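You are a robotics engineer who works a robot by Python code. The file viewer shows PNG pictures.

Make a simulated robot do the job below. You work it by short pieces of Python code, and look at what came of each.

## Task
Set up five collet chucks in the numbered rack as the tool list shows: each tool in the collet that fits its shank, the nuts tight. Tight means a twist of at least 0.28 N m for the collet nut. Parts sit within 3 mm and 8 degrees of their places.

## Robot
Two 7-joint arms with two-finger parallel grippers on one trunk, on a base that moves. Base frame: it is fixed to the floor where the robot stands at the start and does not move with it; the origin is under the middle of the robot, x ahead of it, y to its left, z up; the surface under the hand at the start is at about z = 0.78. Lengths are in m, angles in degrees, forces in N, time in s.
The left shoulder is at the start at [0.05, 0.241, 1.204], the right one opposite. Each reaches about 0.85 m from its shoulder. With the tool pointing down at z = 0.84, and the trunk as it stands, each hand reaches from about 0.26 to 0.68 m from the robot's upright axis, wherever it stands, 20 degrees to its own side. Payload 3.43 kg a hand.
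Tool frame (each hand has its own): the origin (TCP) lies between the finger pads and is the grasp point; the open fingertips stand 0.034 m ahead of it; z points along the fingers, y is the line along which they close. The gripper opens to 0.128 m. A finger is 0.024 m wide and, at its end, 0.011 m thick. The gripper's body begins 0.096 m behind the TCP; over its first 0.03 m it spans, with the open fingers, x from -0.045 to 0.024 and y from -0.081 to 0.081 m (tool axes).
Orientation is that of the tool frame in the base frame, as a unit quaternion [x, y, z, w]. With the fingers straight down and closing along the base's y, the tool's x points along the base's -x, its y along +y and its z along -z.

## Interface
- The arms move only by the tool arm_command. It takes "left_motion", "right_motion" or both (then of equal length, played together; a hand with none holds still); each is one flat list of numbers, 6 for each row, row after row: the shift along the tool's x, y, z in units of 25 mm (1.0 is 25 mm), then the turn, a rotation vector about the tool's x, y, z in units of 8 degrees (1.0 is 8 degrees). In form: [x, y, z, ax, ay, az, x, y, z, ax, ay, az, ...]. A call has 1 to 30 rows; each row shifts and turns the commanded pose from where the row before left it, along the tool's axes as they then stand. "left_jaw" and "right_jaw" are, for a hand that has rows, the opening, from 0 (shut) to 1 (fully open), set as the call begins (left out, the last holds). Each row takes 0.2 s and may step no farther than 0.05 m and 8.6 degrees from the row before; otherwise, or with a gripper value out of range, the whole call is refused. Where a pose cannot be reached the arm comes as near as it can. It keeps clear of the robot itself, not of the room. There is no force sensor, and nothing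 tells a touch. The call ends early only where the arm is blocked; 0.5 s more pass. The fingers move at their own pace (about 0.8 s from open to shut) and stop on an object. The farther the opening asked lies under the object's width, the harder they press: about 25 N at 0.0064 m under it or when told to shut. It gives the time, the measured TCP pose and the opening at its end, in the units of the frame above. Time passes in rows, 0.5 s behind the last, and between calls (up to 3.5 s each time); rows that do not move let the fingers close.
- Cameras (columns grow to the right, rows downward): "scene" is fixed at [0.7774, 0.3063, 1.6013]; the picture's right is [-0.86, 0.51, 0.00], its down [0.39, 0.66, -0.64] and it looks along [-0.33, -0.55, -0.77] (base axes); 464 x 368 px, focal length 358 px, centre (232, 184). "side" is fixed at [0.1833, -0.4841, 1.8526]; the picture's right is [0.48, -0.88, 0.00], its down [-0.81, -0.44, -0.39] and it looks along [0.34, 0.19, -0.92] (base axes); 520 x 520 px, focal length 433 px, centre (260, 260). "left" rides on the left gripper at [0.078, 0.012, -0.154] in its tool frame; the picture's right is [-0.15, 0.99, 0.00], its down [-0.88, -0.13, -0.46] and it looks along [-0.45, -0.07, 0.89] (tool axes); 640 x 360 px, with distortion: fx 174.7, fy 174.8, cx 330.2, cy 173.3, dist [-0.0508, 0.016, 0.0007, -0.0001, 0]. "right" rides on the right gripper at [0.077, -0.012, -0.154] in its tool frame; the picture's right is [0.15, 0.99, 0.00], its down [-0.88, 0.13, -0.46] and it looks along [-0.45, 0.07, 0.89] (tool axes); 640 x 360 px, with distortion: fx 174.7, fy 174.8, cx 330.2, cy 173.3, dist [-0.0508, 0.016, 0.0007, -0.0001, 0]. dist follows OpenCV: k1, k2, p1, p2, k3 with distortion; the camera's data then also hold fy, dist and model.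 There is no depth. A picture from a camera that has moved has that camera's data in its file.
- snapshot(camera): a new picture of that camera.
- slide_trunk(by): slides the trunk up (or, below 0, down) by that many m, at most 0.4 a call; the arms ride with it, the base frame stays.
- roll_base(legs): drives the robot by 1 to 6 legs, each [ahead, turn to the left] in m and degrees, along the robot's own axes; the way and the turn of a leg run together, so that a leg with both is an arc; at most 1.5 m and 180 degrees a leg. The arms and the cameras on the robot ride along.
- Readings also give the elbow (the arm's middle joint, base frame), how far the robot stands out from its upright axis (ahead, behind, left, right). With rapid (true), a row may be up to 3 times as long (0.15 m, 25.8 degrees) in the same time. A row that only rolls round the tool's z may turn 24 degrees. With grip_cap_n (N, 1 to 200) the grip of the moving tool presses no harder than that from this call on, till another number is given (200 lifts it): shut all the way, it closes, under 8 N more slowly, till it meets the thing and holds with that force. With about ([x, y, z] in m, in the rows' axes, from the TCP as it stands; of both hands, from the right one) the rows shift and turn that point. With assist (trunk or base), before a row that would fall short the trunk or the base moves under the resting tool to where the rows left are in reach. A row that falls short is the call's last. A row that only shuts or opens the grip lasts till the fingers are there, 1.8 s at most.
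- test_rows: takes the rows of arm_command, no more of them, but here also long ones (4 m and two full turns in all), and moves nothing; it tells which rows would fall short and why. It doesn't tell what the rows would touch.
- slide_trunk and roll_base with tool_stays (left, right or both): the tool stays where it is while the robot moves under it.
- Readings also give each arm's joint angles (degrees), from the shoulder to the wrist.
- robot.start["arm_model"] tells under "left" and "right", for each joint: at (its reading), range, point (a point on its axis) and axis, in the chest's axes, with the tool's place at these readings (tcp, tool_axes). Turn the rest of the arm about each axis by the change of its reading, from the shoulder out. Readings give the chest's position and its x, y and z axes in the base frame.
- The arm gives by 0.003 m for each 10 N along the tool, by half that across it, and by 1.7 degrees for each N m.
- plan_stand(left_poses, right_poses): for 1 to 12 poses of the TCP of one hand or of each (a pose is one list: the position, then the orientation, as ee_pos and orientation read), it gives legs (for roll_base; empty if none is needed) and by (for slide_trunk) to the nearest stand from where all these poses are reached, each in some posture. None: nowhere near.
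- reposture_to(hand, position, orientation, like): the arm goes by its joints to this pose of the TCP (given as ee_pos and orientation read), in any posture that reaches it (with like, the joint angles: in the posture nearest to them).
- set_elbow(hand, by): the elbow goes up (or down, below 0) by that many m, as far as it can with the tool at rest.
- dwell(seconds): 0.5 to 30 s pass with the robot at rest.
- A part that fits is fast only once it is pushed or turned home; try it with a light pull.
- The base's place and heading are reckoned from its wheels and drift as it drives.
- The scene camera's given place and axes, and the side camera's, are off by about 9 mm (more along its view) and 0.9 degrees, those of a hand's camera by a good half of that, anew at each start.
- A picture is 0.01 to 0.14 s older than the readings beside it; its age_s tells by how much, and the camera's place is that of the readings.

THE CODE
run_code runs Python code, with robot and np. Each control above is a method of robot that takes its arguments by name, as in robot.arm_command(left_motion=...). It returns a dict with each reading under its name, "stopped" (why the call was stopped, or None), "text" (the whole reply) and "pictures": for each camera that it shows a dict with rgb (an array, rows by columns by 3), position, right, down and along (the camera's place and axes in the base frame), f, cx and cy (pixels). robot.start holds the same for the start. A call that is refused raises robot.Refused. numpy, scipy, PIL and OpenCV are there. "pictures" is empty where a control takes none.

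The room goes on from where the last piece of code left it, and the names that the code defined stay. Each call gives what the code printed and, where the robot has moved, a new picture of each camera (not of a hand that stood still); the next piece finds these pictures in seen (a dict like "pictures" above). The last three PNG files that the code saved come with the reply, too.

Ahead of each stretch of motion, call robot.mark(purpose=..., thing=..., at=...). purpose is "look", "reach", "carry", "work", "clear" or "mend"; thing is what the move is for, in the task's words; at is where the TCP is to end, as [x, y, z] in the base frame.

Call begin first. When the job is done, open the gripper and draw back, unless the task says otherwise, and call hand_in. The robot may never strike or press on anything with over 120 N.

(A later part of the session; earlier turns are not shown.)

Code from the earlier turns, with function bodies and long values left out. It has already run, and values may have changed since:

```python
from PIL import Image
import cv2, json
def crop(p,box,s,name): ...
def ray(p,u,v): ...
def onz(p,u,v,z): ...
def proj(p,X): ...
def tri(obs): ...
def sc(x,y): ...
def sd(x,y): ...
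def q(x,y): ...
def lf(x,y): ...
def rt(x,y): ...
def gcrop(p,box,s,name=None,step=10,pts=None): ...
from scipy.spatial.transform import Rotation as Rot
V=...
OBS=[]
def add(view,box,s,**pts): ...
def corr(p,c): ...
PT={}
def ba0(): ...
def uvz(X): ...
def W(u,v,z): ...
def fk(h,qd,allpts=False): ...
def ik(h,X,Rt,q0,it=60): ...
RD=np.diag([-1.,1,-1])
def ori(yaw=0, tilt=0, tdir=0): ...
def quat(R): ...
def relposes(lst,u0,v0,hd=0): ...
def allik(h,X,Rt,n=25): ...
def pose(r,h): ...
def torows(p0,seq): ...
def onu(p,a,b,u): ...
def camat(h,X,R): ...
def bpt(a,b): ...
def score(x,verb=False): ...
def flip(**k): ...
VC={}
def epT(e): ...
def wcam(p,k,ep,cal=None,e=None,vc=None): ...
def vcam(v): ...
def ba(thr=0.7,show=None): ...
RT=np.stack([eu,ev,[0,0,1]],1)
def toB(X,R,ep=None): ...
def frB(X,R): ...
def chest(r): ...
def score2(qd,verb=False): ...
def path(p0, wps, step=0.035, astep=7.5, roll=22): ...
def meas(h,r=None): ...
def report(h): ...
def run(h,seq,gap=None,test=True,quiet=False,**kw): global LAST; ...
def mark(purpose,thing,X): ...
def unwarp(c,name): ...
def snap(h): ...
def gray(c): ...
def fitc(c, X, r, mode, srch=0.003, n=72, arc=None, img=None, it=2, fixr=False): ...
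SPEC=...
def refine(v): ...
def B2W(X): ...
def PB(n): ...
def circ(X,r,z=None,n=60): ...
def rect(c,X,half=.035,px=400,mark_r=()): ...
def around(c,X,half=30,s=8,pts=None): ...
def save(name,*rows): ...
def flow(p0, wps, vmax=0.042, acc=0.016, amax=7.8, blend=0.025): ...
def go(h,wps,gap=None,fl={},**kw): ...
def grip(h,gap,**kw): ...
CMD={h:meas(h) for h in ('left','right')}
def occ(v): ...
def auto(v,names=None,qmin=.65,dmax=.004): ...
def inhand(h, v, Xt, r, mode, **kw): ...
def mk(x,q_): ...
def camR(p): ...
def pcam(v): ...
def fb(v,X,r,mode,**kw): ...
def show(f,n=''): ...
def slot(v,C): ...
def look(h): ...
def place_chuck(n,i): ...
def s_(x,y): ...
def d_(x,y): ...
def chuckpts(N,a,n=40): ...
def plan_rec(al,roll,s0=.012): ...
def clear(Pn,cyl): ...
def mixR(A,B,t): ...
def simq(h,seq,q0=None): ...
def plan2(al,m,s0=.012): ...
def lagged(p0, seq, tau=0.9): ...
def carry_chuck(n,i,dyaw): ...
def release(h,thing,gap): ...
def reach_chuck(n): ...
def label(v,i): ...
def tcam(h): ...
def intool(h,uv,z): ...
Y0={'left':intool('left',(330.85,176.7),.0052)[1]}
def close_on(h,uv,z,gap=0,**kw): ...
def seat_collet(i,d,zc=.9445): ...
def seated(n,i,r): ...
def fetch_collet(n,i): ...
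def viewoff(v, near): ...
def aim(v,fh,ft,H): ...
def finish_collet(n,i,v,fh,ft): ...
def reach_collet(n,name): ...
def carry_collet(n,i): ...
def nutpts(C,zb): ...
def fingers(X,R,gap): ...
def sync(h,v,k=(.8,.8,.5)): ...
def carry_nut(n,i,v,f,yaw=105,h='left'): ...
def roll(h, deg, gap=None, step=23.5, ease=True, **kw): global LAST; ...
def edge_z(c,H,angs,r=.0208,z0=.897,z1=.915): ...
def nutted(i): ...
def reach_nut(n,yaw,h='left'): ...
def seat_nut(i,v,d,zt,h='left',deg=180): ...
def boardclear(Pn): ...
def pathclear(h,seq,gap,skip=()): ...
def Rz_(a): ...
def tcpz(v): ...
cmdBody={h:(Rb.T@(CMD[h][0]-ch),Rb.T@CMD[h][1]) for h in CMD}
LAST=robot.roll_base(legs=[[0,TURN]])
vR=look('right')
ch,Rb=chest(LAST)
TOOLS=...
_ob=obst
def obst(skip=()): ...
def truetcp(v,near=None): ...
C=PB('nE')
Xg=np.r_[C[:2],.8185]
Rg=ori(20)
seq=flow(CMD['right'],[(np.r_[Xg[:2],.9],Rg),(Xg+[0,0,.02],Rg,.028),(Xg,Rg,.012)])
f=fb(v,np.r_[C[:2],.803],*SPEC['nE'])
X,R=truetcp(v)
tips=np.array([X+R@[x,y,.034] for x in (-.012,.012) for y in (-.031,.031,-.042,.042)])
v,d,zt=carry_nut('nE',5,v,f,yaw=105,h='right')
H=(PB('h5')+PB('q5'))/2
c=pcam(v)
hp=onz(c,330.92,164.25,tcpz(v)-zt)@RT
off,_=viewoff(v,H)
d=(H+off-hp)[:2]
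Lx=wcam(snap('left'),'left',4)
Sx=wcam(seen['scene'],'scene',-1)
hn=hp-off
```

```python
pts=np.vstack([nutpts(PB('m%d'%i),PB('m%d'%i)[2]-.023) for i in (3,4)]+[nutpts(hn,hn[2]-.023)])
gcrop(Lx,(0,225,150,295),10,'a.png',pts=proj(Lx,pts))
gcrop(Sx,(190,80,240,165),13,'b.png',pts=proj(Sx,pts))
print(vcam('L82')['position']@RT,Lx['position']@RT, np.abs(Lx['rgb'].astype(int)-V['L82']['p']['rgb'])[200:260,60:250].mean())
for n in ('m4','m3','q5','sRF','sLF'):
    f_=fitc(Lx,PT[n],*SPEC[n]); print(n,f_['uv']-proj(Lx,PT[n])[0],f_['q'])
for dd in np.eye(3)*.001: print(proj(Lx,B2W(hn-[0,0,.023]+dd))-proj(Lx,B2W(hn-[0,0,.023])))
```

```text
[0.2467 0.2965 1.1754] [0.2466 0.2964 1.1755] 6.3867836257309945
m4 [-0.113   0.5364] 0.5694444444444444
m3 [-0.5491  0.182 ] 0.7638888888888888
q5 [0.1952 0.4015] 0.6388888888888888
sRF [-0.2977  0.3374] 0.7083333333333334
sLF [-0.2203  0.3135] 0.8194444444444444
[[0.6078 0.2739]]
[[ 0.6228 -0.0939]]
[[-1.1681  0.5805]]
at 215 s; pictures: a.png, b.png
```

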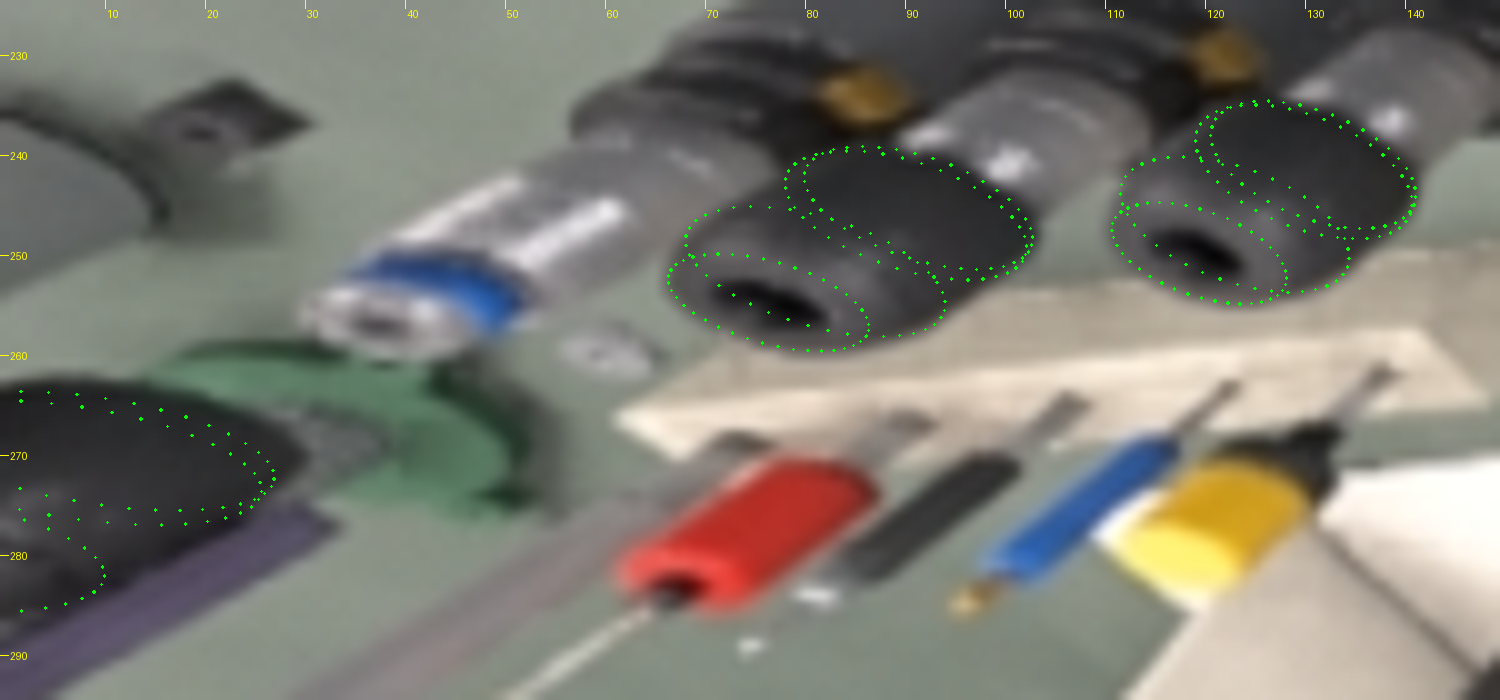

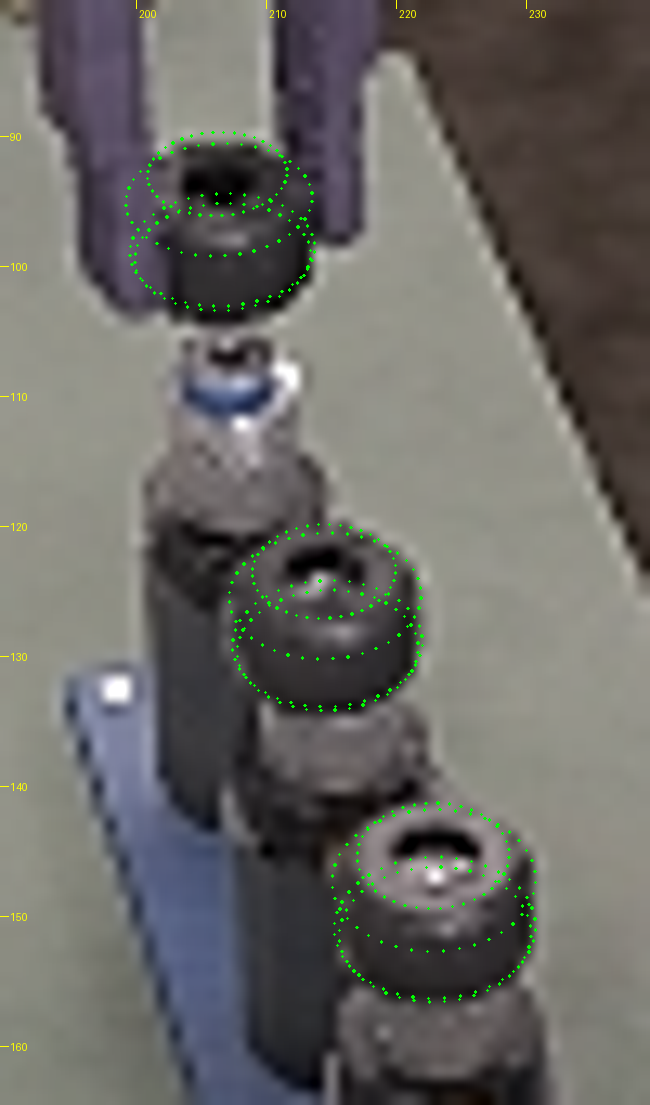

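```python
zt=.0173; hp=onz(c,330.92,164.25,tcpz(v)-zt)@RT; d=(H+off-hp)[:2]; print(d*1000,intool('right',(330.92,164.25),zt)); Y0['right']=intool('right',(330.92,164.25),zt)[1]
seat_nut(5,v,d,zt,h='right')
Lx=wcam(snap('left'),'left',4); gcrop(Lx,(0,225,150,295),10,'b.png',pts=proj(Lx,nutpts(PB('m5'),.906)))
```

```text
[1.0647 2.2004] [ 0.0002 -0.0008  0.0173]
right at [ 0.5016 -0.3814  0.946 ] err mm [-1.8 -3.5  2.3] rot [-0.14 -0.03  0.47] gap 0.0413 q [92.1, 82.6, -96.9, 133.3, 86.8, -86.4, -40.3] t 216.6 stopped None
R85 [('sRF', [0.4, 0.9]), ('sRB', [0.7, 0.8])]
nut top 0.9291122853565273
right at [ 0.5024 -0.3816  0.9449] err mm [-1.  -3.7  1.2] rot [-0.34  0.08  0.47] gap 0.0412 q [89.0, 82.6, -93.7, 133.2, 86.7, -87.1, 139.8] t 219.0 stopped None
R86 [('m4', [1.8, -1.2])]
nut top 0.9280730451454995
at 219 s; pictures: scene, right, side, a.png, b.png
```

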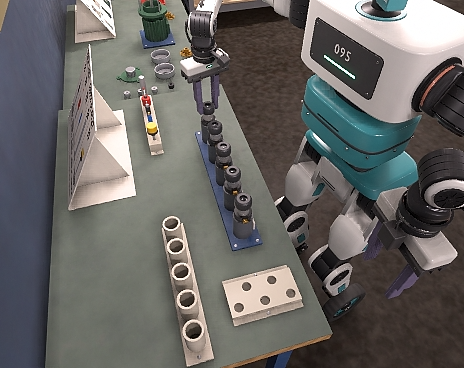

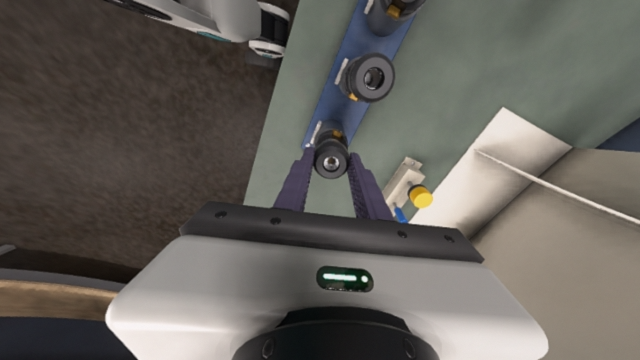

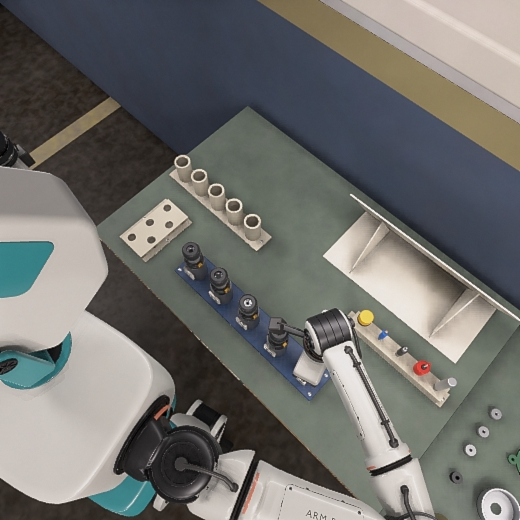

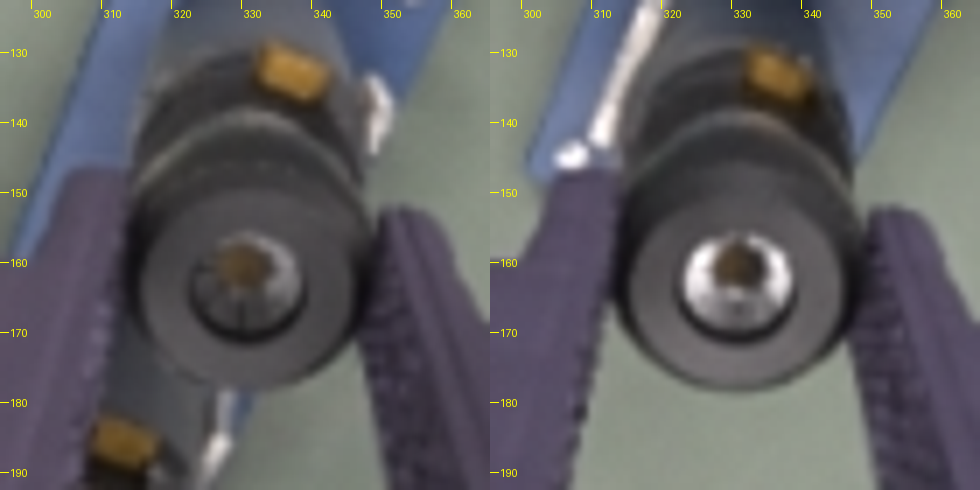

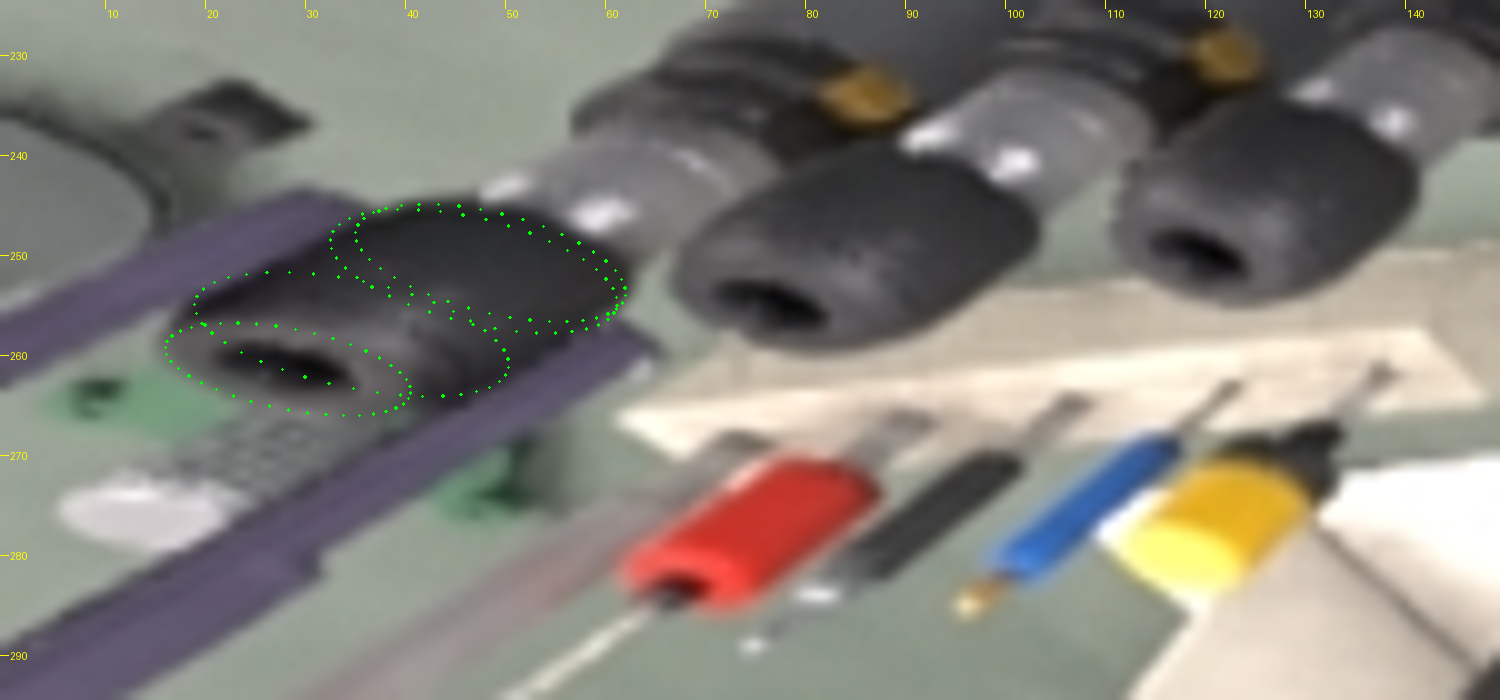

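```python
def boardpx(c,a0,a1,b0,b1,s):
    a,b=np.meshgrid(np.arange(a0,a1,1/s/427),np.arange(b0,b1,1/s/297.6))
    Xb=np.stack([0.807+0.15*b,-0.635+0.427*a,1.04-0.257*b],-1).reshape(-1,3)@RT.T
    uv=proj(c,Xb).reshape(*a.shape,2).astype(np.float32); return cv2.remap(c['rgb'],uv[...,0],uv[...,1],cv2.INTER_CUBIC)
im=boardpx(vcam('L2'),.05,1.0,.2,.72,3.5).astype(float); Image.fromarray(np.clip(im*1.5,0,255).astype(np.uint8)).save('c.png')
TP={'tK':[(0,48,5),(48,80,8),(80,88,5),(88,100,2)],'tR':[(0,48,6),(48,76,15),(76,82,6),(109,115,3)],'tB':[(0,48,3),(48,86,7),(86,96,3)],'tS':[(0,48,7),(48,122,10)],'tY':[(0,48,4),(48,60,7),(60,67,16),(67,87,15.5)]}
ZB=.783
TXY={'tY':[.6809,-.3997],'tB':[.6812,-.4547],'tK':[.6815,-.5097],'tR':[.6818,-.5647],'tS':[.6821,-.6197]}
def toolpts(n,xy,zb,k=16,zmin=0): return np.vstack([circ(np.r_[xy,0],r/1000,zb+z/1000,k) for a,b,r in TP[n] for z in (a,b) if zb+z/1000>zmin])
pts=np.vstack([toolpts(n,TXY[n],ZB,zmin=.8) for n in TP])
gcrop(Lx,(20,250,150,310),11,'a.png',pts=proj(Lx,pts))
c=vcam('L13'); ims=[np.array(gcrop(c,(130,0,260,160),5,pts=proj(c,pts)))]; c=vcam('R1'); ims.append(np.array(gcrop(c,(450,150,580,310),5,pts=proj(c,pts)))); save('b.png',ims)
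```

```text
at 219 s; pictures: c.png, a.png, b.png
```

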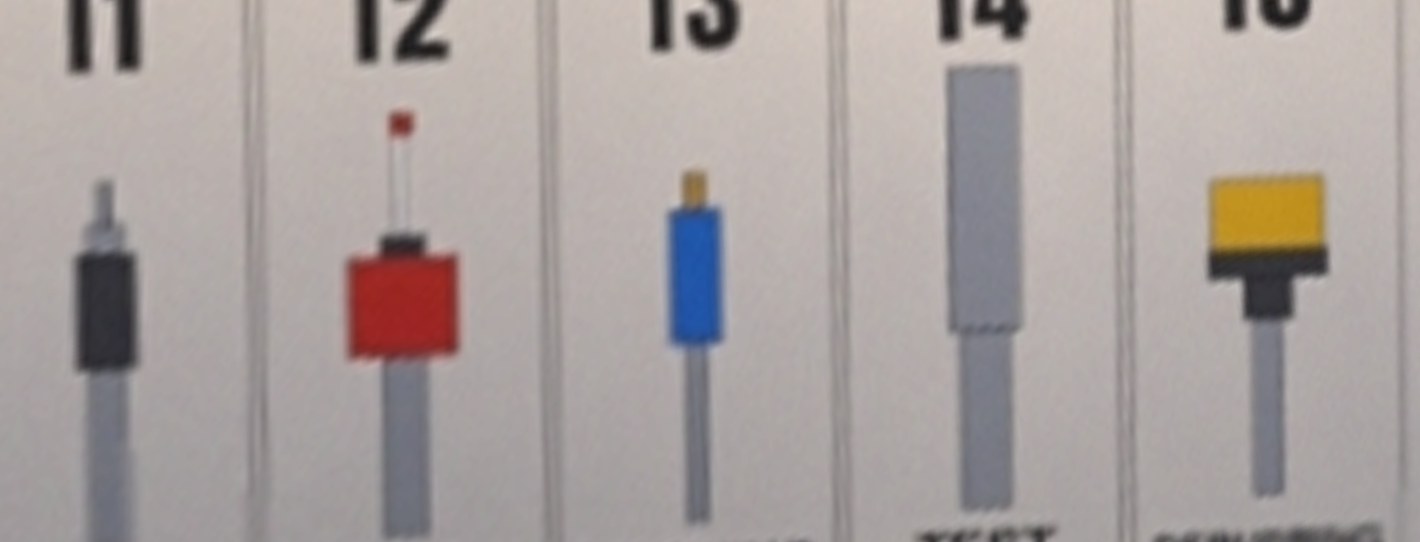

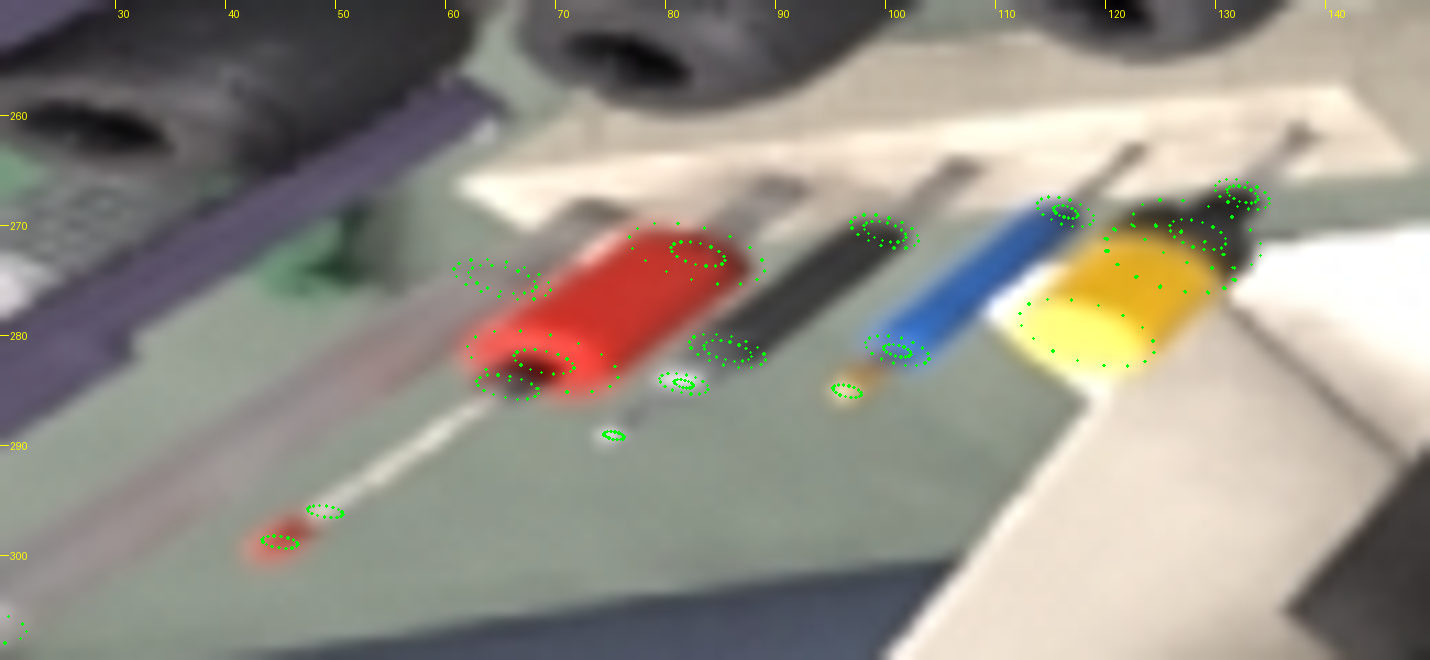

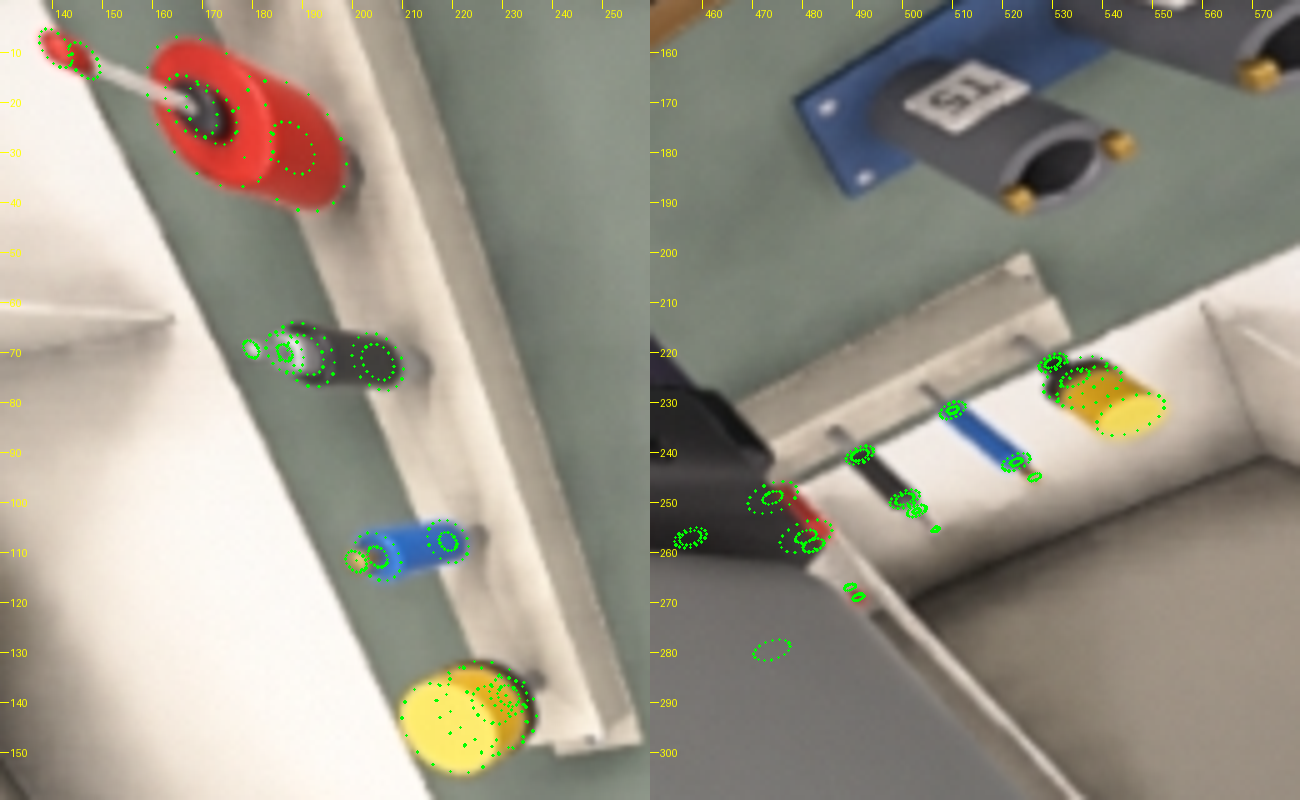

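```python
TP={'tK':[(0,50,5),(50,82,8),(82,90,5),(90,102,2)],'tR':[(0,50,6),(50,78,15),(78,84,6),(111,117,3)],'tB':[(0,50,3),(50,88,7),(88,98,3)],'tS':[(0,50,7),(50,124,10)],'tY':[(0,50,4),(50,62,7),(62,69,16),(69,88,15.5)]}
ZB=.7815
for n in TXY: PT[n]=B2W(np.r_[TXY[n],PB(n)[2]]) if n=='tK' else PT[n]
t=tcam('right')
for uv in ((108,320),(182,237),(548,345),(485,262),(168,232),(205,200)):
    o,d_=ray(t,*uv); print(uv,[(o+d_*(x-o[0])/d_[0]).round(3) for x in (.024,.03)])
X,R=meas('right'); Dx=wcam(seen['side'],'side',-1); Sx=wcam(seen['scene'],'scene',-1)
bp=B2W([X+R@[x,y,z] for x in (-.03,.03) for y in (-.105,.105) for z in (-.126,-.16)])
save('a.png',[around(Sx,X+[0,0,.12],45,7,bp),around(Dx,X+[0,0,.12],63,5,bp)])
for n,g in (('tK',.03),('tR',.044),('tB',.028),('tS',.034),('tY',.046)):
    F=lambda y:fingers(np.r_[TXY[n],.872],ori(y),g)
    print(n,[(y,round(clear(F(y),[o for o in obst([n])]),3),round(min(boardclear(F(y)+[0,0,dz]) for dz in (0,.03,.06)),3)) for y in (0,20,40,90,140,160)])
```

```text
(108, 320) [array([ 0.024, -0.058, -0.143]), array([ 0.03 , -0.053, -0.145])]
(182, 237) [array([ 0.024, -0.059, -0.119]), array([ 0.03 , -0.054, -0.123])]
(548, 345) [array([ 0.024,  0.057, -0.142]), array([ 0.03 ,  0.049, -0.144])]
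(485, 262) [array([ 0.024,  0.061, -0.117]), array([ 0.03 ,  0.053, -0.122])]
(168, 232) [array([ 0.024, -0.066, -0.117]), array([ 0.03 , -0.06 , -0.122])]
(205, 200) [array([ 0.024, -0.065, -0.097]), array([ 0.03 , -0.059, -0.104])]
tK [(0, np.float64(0.005), np.float64(0.068)), (20, np.float64(0.004), np.float64(0.04)), (40, np.float64(0.01), np.float64(0.016)), (90, np.float64(0.026), np.float64(0.013)), (140, np.float64(0.01), np.float64(0.019)), (160, np.float64(0.004), np.float64(0.011))]
tR [(0, np.float64(0.002), np.float64(0.067)), (20, np.float64(0.002), np.float64(0.041)), (40, np.float64(0.015), np.float64(0.016)), (90, np.float64(0.026), np.float64(0.013)), (140, np.float64(0.013), np.float64(0.018)), (160, np.float64(0.001), np.float64(0.011))]
tB [(0, np.float64(0.003), np.float64(0.068)), (20, np.float64(0.001), np.float64(0.04)), (40, np.float64(0.008), np.float64(0.017)), (90, np.float64(0.026), np.float64(0.014)), (140, np.float64(0.009), np.float64(0.019)), (160, np.float64(0.002), np.float64(0.012))]
tS [(0, np.float64(0.004), np.float64(0.067)), (20, np.float64(0.004), np.float64(0.054)), (40, np.float64(0.009), np.float64(0.03)), (90, np.float64(0.026), np.float64(0.013)), (140, np.float64(0.009), np.float64(0.028)), (160, np.float64(0.004), np.float64(0.011))]
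tY [(0, np.float64(0.003), np.float64(0.068)), (20, np.float64(0.002), np.float64(0.04)), (40, np.float64(0.016), np.float64(0.017)), (90, np.float64(0.026), np.float64(0.014)), (140, np.float64(0.016), np.float64(0.019)), (160, np.float64(0.002), np.float64(0.012))]
at 219 s; pictures: a.png
```

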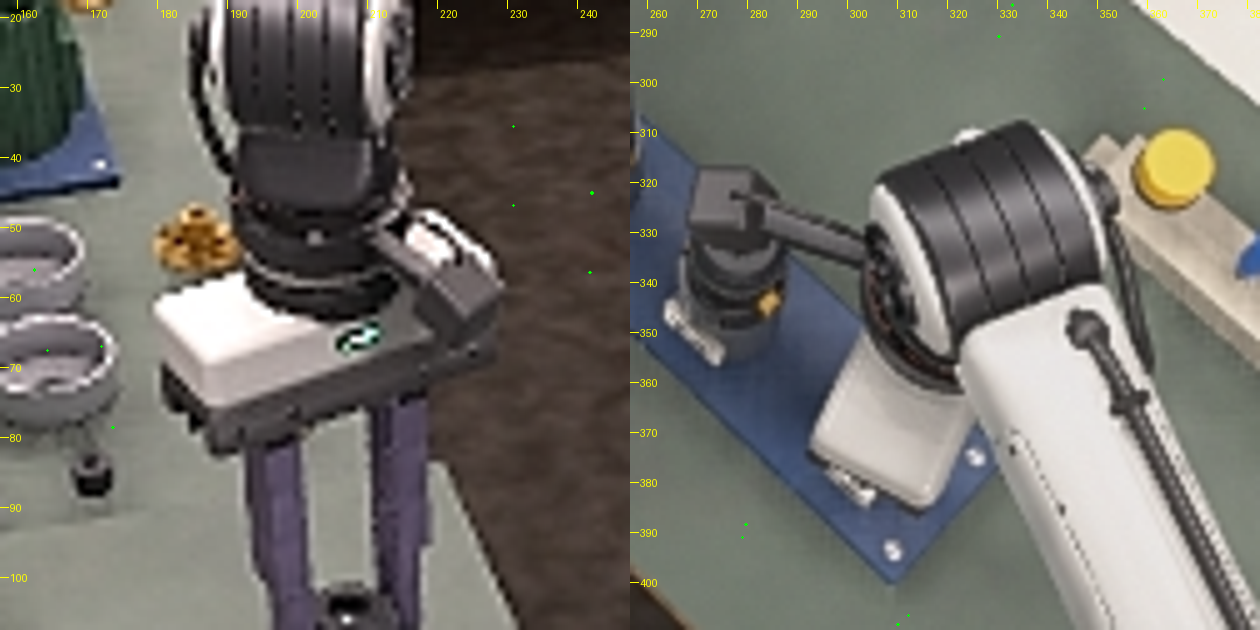

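```python
def fingers(X,R,gap):
    p=[[x,s*(gap/2+t),z] for x in (-.012,0,.012) for s in (-1,1) for z in np.linspace(-.096,.034,14) for t in (0,.011 if z>.005 else .02)]
    p+=[[x,y*.072,z] for x in (-.045,-.01,.026) for y in np.linspace(-1,1,13) for z in (-.096,-.126,-.16)]+[[.078+a,b,-.138] for a in (-.025,0,.025) for b in (-.03,0,.03)]
    return X+np.array(p)@R.T
v=release('right','collet nut',.058); sync('right',v)
NAME={'tK':'edge finder','tR':'touch probe','tB':'marking stylus','tS':'test bar','tY':'deburring brush'}
GH={'tK':.091,'tR':.090,'tB':.093,'tS':.096,'tY':.093}   # TCP above the shank's end
GAP={'tK':.04,'tR':.05,'tB':.04,'tS':.044,'tY':.052}
def yawof(R): return np.degrees(np.arctan2(-R[1,0],-R[0,0]))
def oriseq(p0,y0,wps,**kw):
    # waypoints with unwrapped yaw; split so that no piece turns more than 150 degrees
    out=[];X,y=p0[0],y0
    for w in wps:
        n=int(abs(w[1]-y)//150)+1
        for k in range(1,n+1): out.append((X+(np.array(w[0])-X)*k/n,ori(y+(w[1]-y)*k/n),*w[2:]))
        X,y=np.array(w[0]),w[1]
    return flow(p0,out,**kw)
def reach_tool(n,y0,zup,yaw=90):
    Xg=np.r_[TXY[n],ZB+GH[n]]; X0=CMD['right'][0]; dy=yaw-y0; ztop=max(.975,ZB+TP[n][-1][1]/1000+.07)
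    seq=oriseq(CMD['right'],y0,[(np.r_[X0[:2],zup],y0+dy*.12,.028),(np.r_[Xg[:2],max(ztop,zup-.04)],y0+dy*.8),(np.r_[Xg[:2],.925],yaw,.028),(Xg,yaw,.018)],amax=8.3)
    cl=pathclear('right',seq[4:] if 0 else seq,GAP[n],[n,*SKIP]); print(len(seq),'clear',cl); assert cl>.003
    mark('reach',NAME[n],Xg); run('right',seq,gap=None if zup>1.0 else GAP[n] if 0 else None)
    v=look('right'); auto(v); return v
SKIP=[5]
v=reach_tool('tK',-75,.995)
c=pcam(v); off,nn=viewoff(v,np.r_[TXY['tK'],0]); print(off,nn,tcpz(v))
pts=np.vstack([toolpts(n,TXY[n]+off[:2],ZB,zmin=.8) for n in TP])
gcrop(c,(295,125,370,200),12,'a.png',step=5,pts=proj(c,pts))
```

```text
R87 [('m4', [-0.5, -0.4])]
sync [-2.  -1.4 -0.4]
25 clear 0.02650000009550798
right at [ 0.6814 -0.5096  0.8725] err mm [-0.1  0.1 -0. ] rot [-0.07  0.08  0.45] gap 0.0582 q [84.1, 70.9, -99.4, 81.0, 90.4, -75.0, -65.9] t 225.1 stopped None
R88 [('sRF', [-1.1, -0.4]), ('sRB', [-1.0, -0.4])]
[-0.0011 -0.0004  0.    ] 2 0.8728673279728292
at 225 s; pictures: scene, right, side, a.png
```

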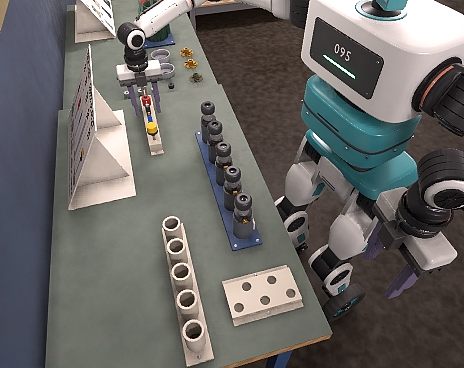

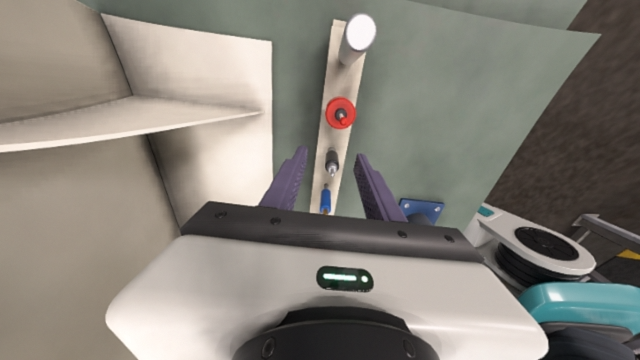

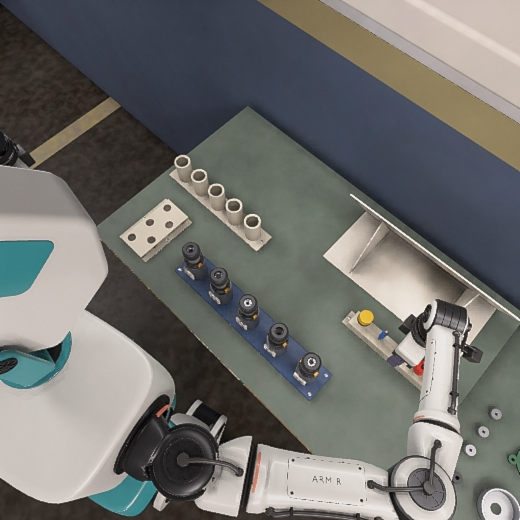

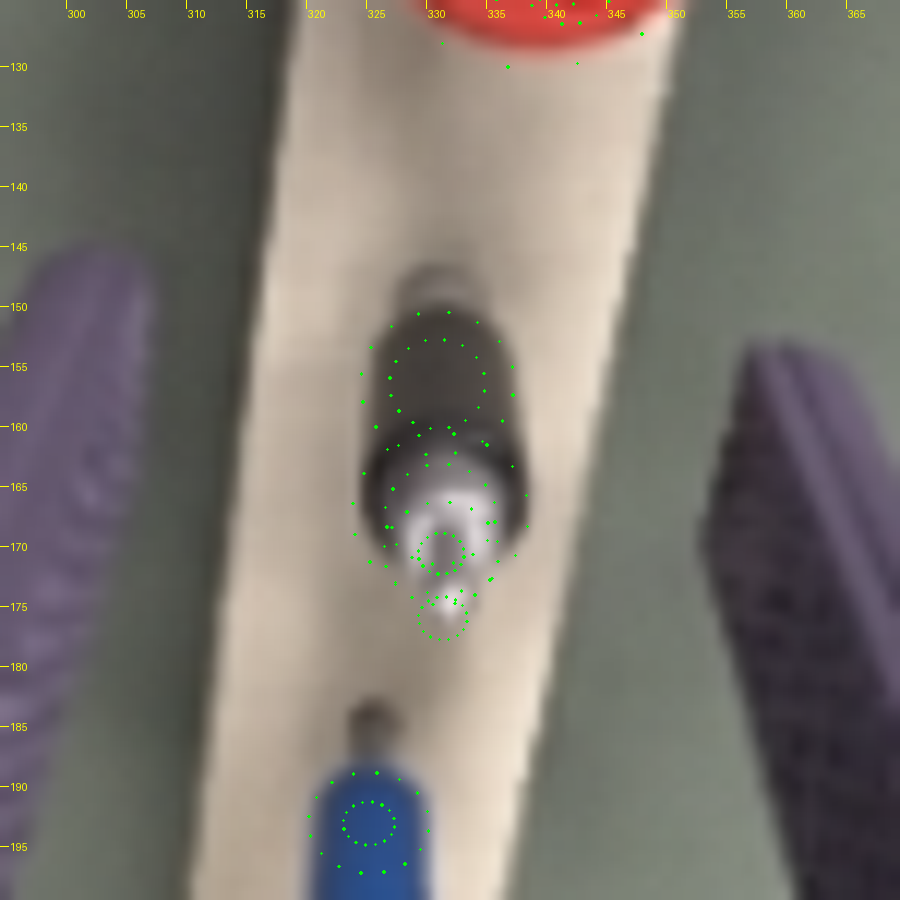

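```python
zg=.8475; uv=proj(c,B2W(np.r_[TXY['tK']+off[:2],zg]))[0]+[.5,-.7]; print(uv,intool('right',uv,tcpz(v)-zg))
ZP=tcpz(v)
close_on('right',uv,tcpz(v)-zg); vg=look('right')
def carry_tool(n,i,yaw,y0=90,hover=.958):
    TOOLS.pop(n,None); Xg=CMD['right'][0]; H=PB('m%d'%i); gh=ZP-ZB; dy=yaw-y0
    Xh=np.r_[H[:2],hover+gh]
    seq=oriseq(CMD['right'],y0,[(Xg+[0,0,.075],y0,.025),(np.r_[Xg[:2]+[-.03,0],1.045],y0+dy*.22),(np.r_[H[:2]+[.012,0],Xh[2]+.012],yaw-dy*.04),(Xh,yaw,.018)],amax=8.3,blend=.02)
    o=obst(); ct=min(clear(np.vstack([X+[0,0,-gh],X+[0,0,-gh+.05]]),o) for X,R in lagged(CMD['right'],seq)[32:])
    print(len(seq),'clear',pathclear('right',seq,LAST['right_finger_gap']),'tip',ct)
    mark('carry',NAME[n],np.r_[H[:2],.884+gh])
    if len(seq)>30: k=len(seq)//2; run('right',seq[:k],quiet=True); run('right',seq[k:])
    else: run('right',seq)
    v=look('right'); auto(v); return v
v=carry_tool('tK',1,250)
gcrop(pcam(vg),(295,125,370,200),10,'b.png',step=5)
gcrop(pcam(v),(295,115,370,190),12,'a.png',step=5)
```

```text
[331.568  160.8977] [ 0.0009 -0.0001  0.0254]
centre by [-0.7 -0.8  0. ]
gap 0.015
24 clear 0.028470427898677333 tip 0.026999999999999802
right at [ 0.4979 -0.0014  1.0487] err mm [-0.9 -0.2 -0.6] rot [0.02 0.17 0.24] gap 0.0149 q [99.0, 6.1, -85.2, 89.8, 99.0, -95.7, -151.4] t 231.3 stopped None
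R90 [('sLF', [-1.6, -1.5])]
at 231 s; pictures: scene, right, side, b.png, a.png
```

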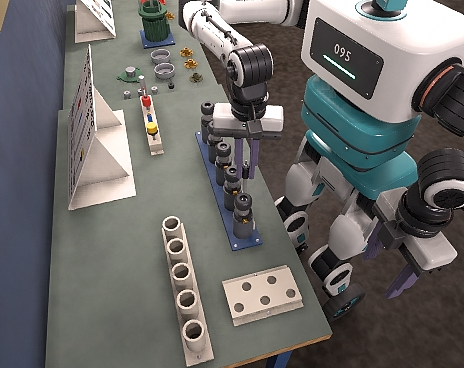

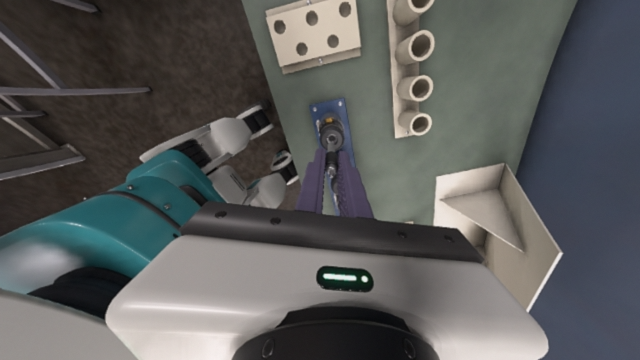

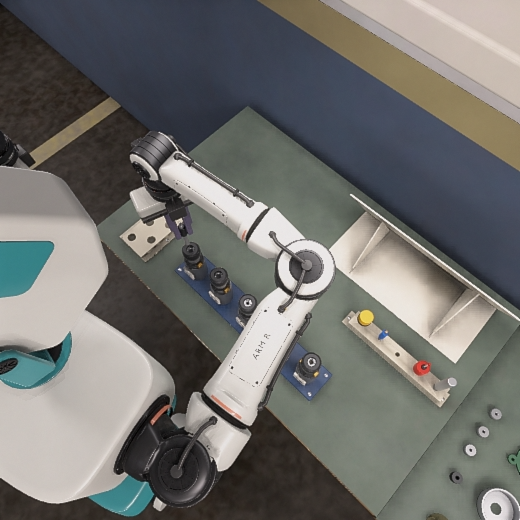

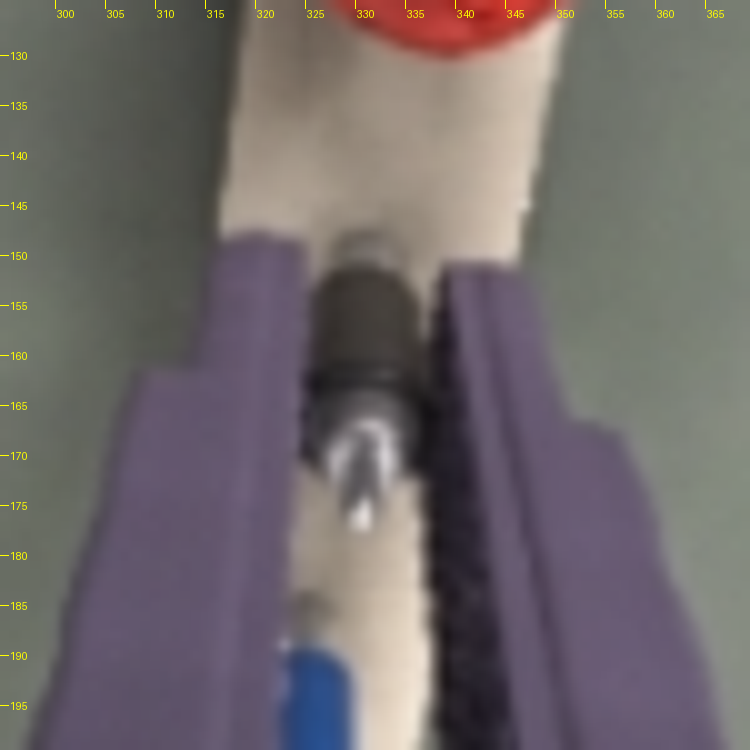

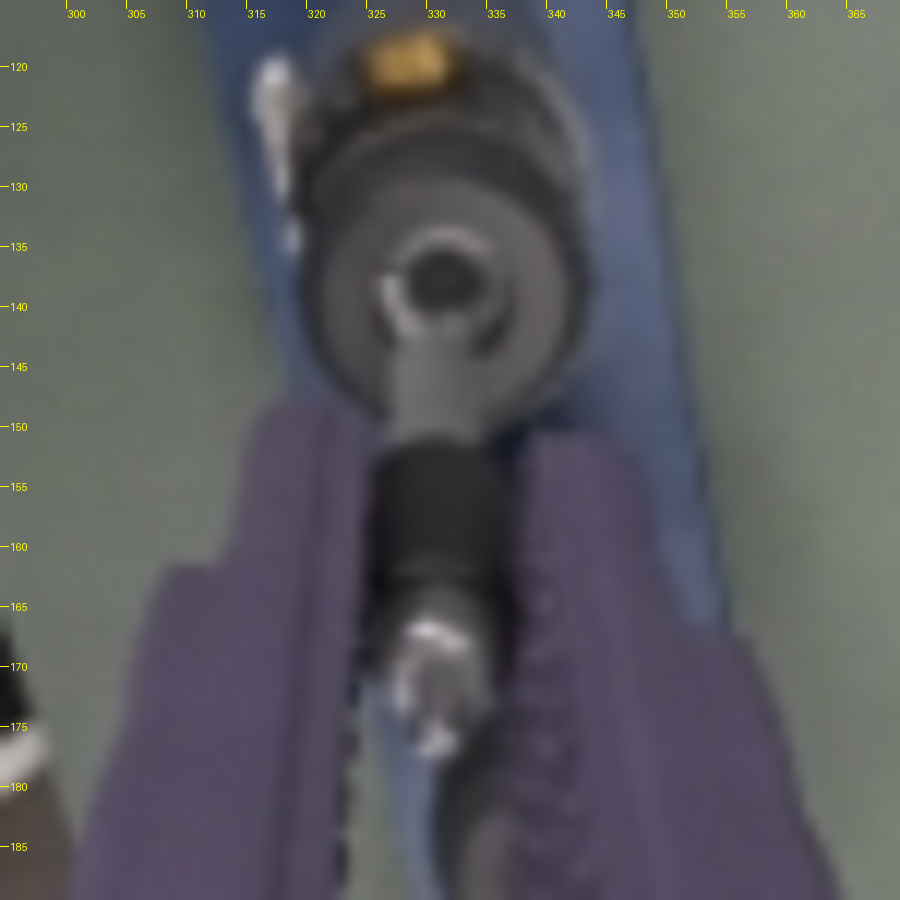

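```python
Lx=wcam(snap('left'),'left',4); Sx=wcam(seen['scene'],'scene',-1); Dx=wcam(seen['side'],'side',-1)
BORE={1:.0052,2:.0063,3:.0033,4:.0074,5:.0044}
def hover_check(v,n,i,xt=(0,0),tilt=(0,0)):
    c=pcam(v); t=tcam('right'); Rc_=RT.T@np.stack([c['right'],c['down'],c['along']],1); R=Rc_@np.stack([t['right'],t['down'],t['along']],1).T
    X=c['position']@RT-R@t['position']; gh=ZP-ZB; dz=tcpz(v)-X[2]
    fq=fb(v,np.r_[PB('m%d'%i)[:2],.9192-dz],BORE[i],1,srch=.002); show(fq,'bore')
    def P_(s,r,k=24):
        a=np.linspace(0,2*np.pi,k,endpoint=False); z=gh-s
        return X+np.stack([xt[0]+tilt[0]*(z-.025)+r*np.cos(a),Y0['right']+xt[1]+tilt[1]*(z-.025)+r*np.sin(a),np.full(k,z)],1)@R.T
    pts=np.vstack([P_(s/1000,r/1000,16) for a,b,r in TP[n] for s in (a,b)]); tip=P_(0,0)[0]
    off=fq['B']-np.r_[PB('m%d'%i)[:2],.9192]
    ring=circ(np.r_[PB('m%d'%i)[:2],.929],.0092,n=16)
    gcrop(c,(308,122,354,185),16,'a.png',step=5,pts=np.vstack([proj(c,B2W(pts)),fq['pts']]))
    ctr=tip+[0,0,.015]-off; p2=np.vstack([B2W(pts-off),ring])
    save('b.png',[around(Lx,ctr,32,9,p2)[:576,:576],around(Sx,ctr,24,12,p2),around(Dx,ctr,18,16,p2)])
    d=fq['B']-tip; print('tip',tip,'shift',(d*1000).round(2)); return d
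d=hover_check(v,'tK',1)
```

```text
bore [ 0.4982 -0.0025  0.92  ] r 5.5 q 0.82 [331.43 138.16]
tip [ 0.4972 -0.0008  0.9591] shift [  1.05  -1.74 -39.12]
at 231 s; pictures: a.png, b.png
```

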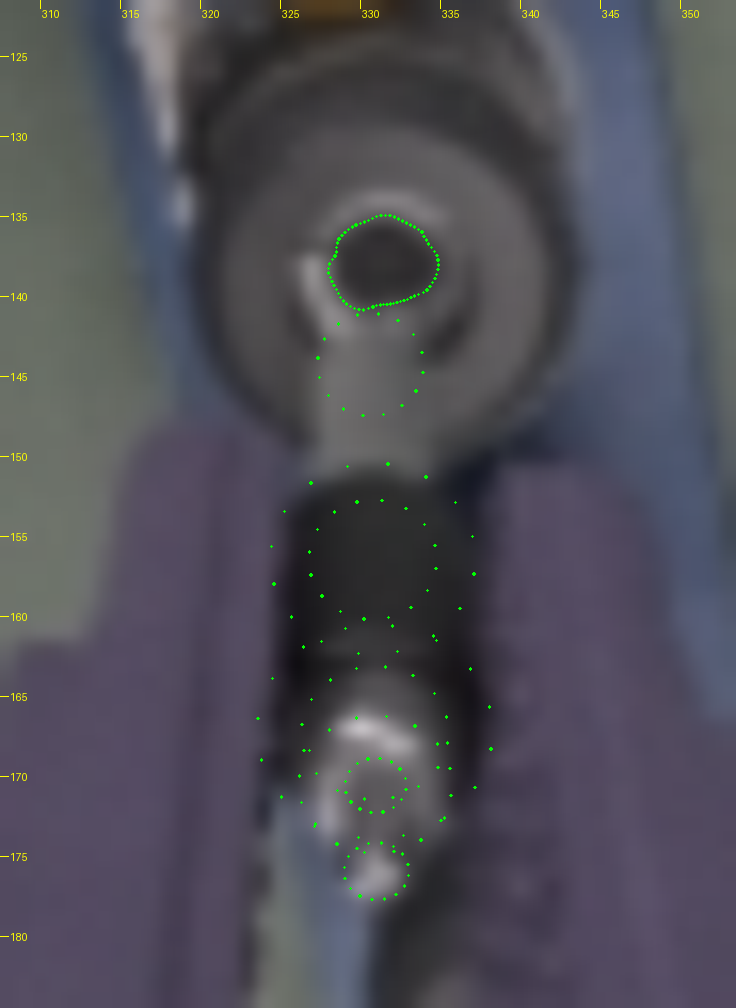

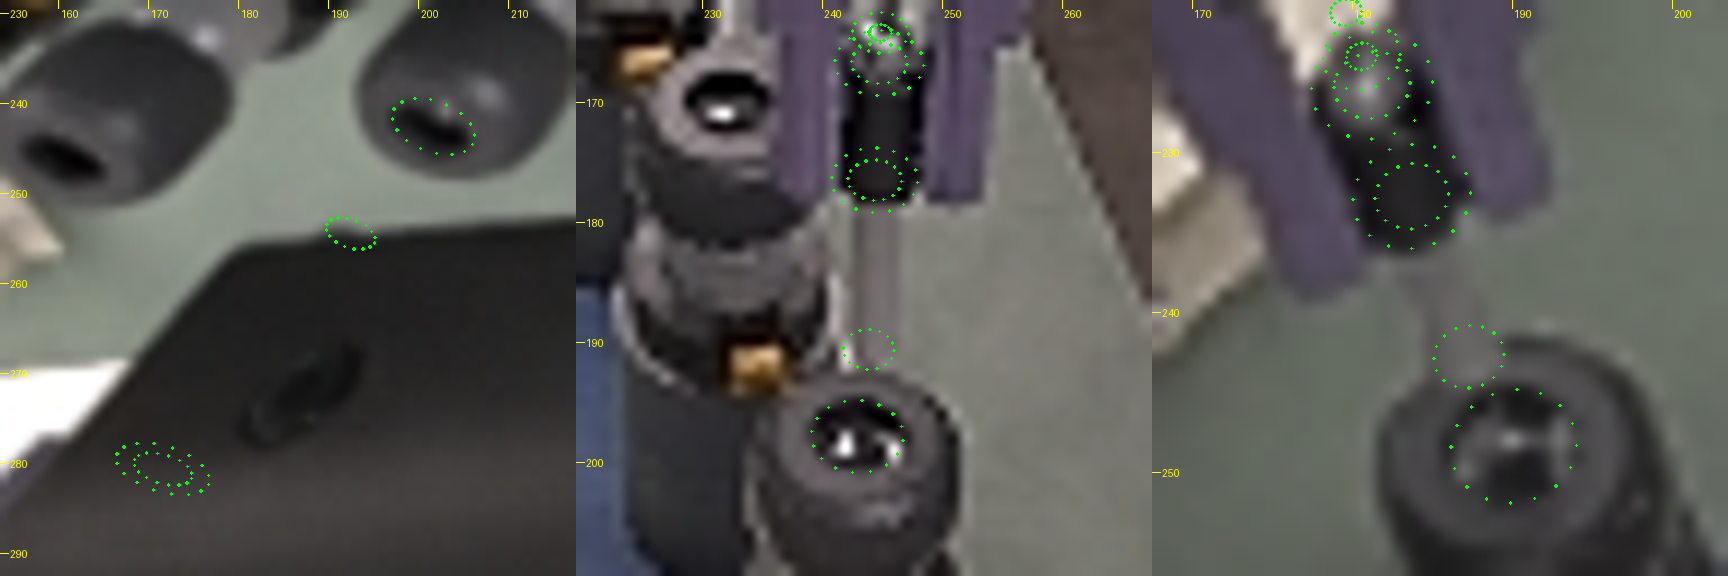

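```python
def enter(d,v,depth=.006):
    X0,Re=CMD['right']; ez=tcpz(v)-X0[2]; gh=ZP-ZB; z0=.9192+gh-ez; xy=X0[:2]+d[:2]
    go('right',[(np.r_[xy,z0+.022],Re,.012),(np.r_[xy,z0+.004],Re,.01),(np.r_[xy,z0-depth],Re,.005)])
    v2=look('right'); lag=tcpz(v2)-CMD['right'][0][2]-ez; print('tip z',tcpz(v2)-gh,'held back by mm',lag*1000); return v2,lag,ez
d[1]+=.0002
v2,lag,ez=enter(d,v)
gcrop(pcam(v2),(308,122,354,185),12,'a.png',step=5)
if lag<.0025:
    X0,Re=CMD['right']; gh=ZP-ZB
    go('right',[(np.r_[X0[:2],.894+gh-ez],Re,.012),(np.r_[X0[:2],.884+gh-ez],Re,.005)])
    v3=look('right'); print('tip z',tcpz(v3)-gh,'held back by mm',(tcpz(v3)-CMD['right'][0][2]-ez)*1000)
    gcrop(pcam(v3),(308,122,354,185),12,'b.png',step=5)
```

```text
right at [ 0.4999 -0.0036  1.0028] err mm [ 0.  -0.8 -1.4] rot [0.11 0.25 0.08] gap 0.0149 q [94.4, 6.9, -88.2, 91.8, 94.6, -92.1, -150.8] t 232.7 stopped None
tip z 0.9127750127903255 held back by mm -0.4249872096746543
right at [ 0.5    -0.0046  0.9775] err mm [ 0.2 -1.8  2.5] rot [0.1  0.09 0.08] gap 0.0149 q [92.8, 7.0, -91.0, 92.1, 92.8, -89.0, -150.8] t 233.9 stopped None
tip z 0.8860576207980695 held back by mm 2.0576207980694816
at 234 s; pictures: scene, right, side, a.png, b.png
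```

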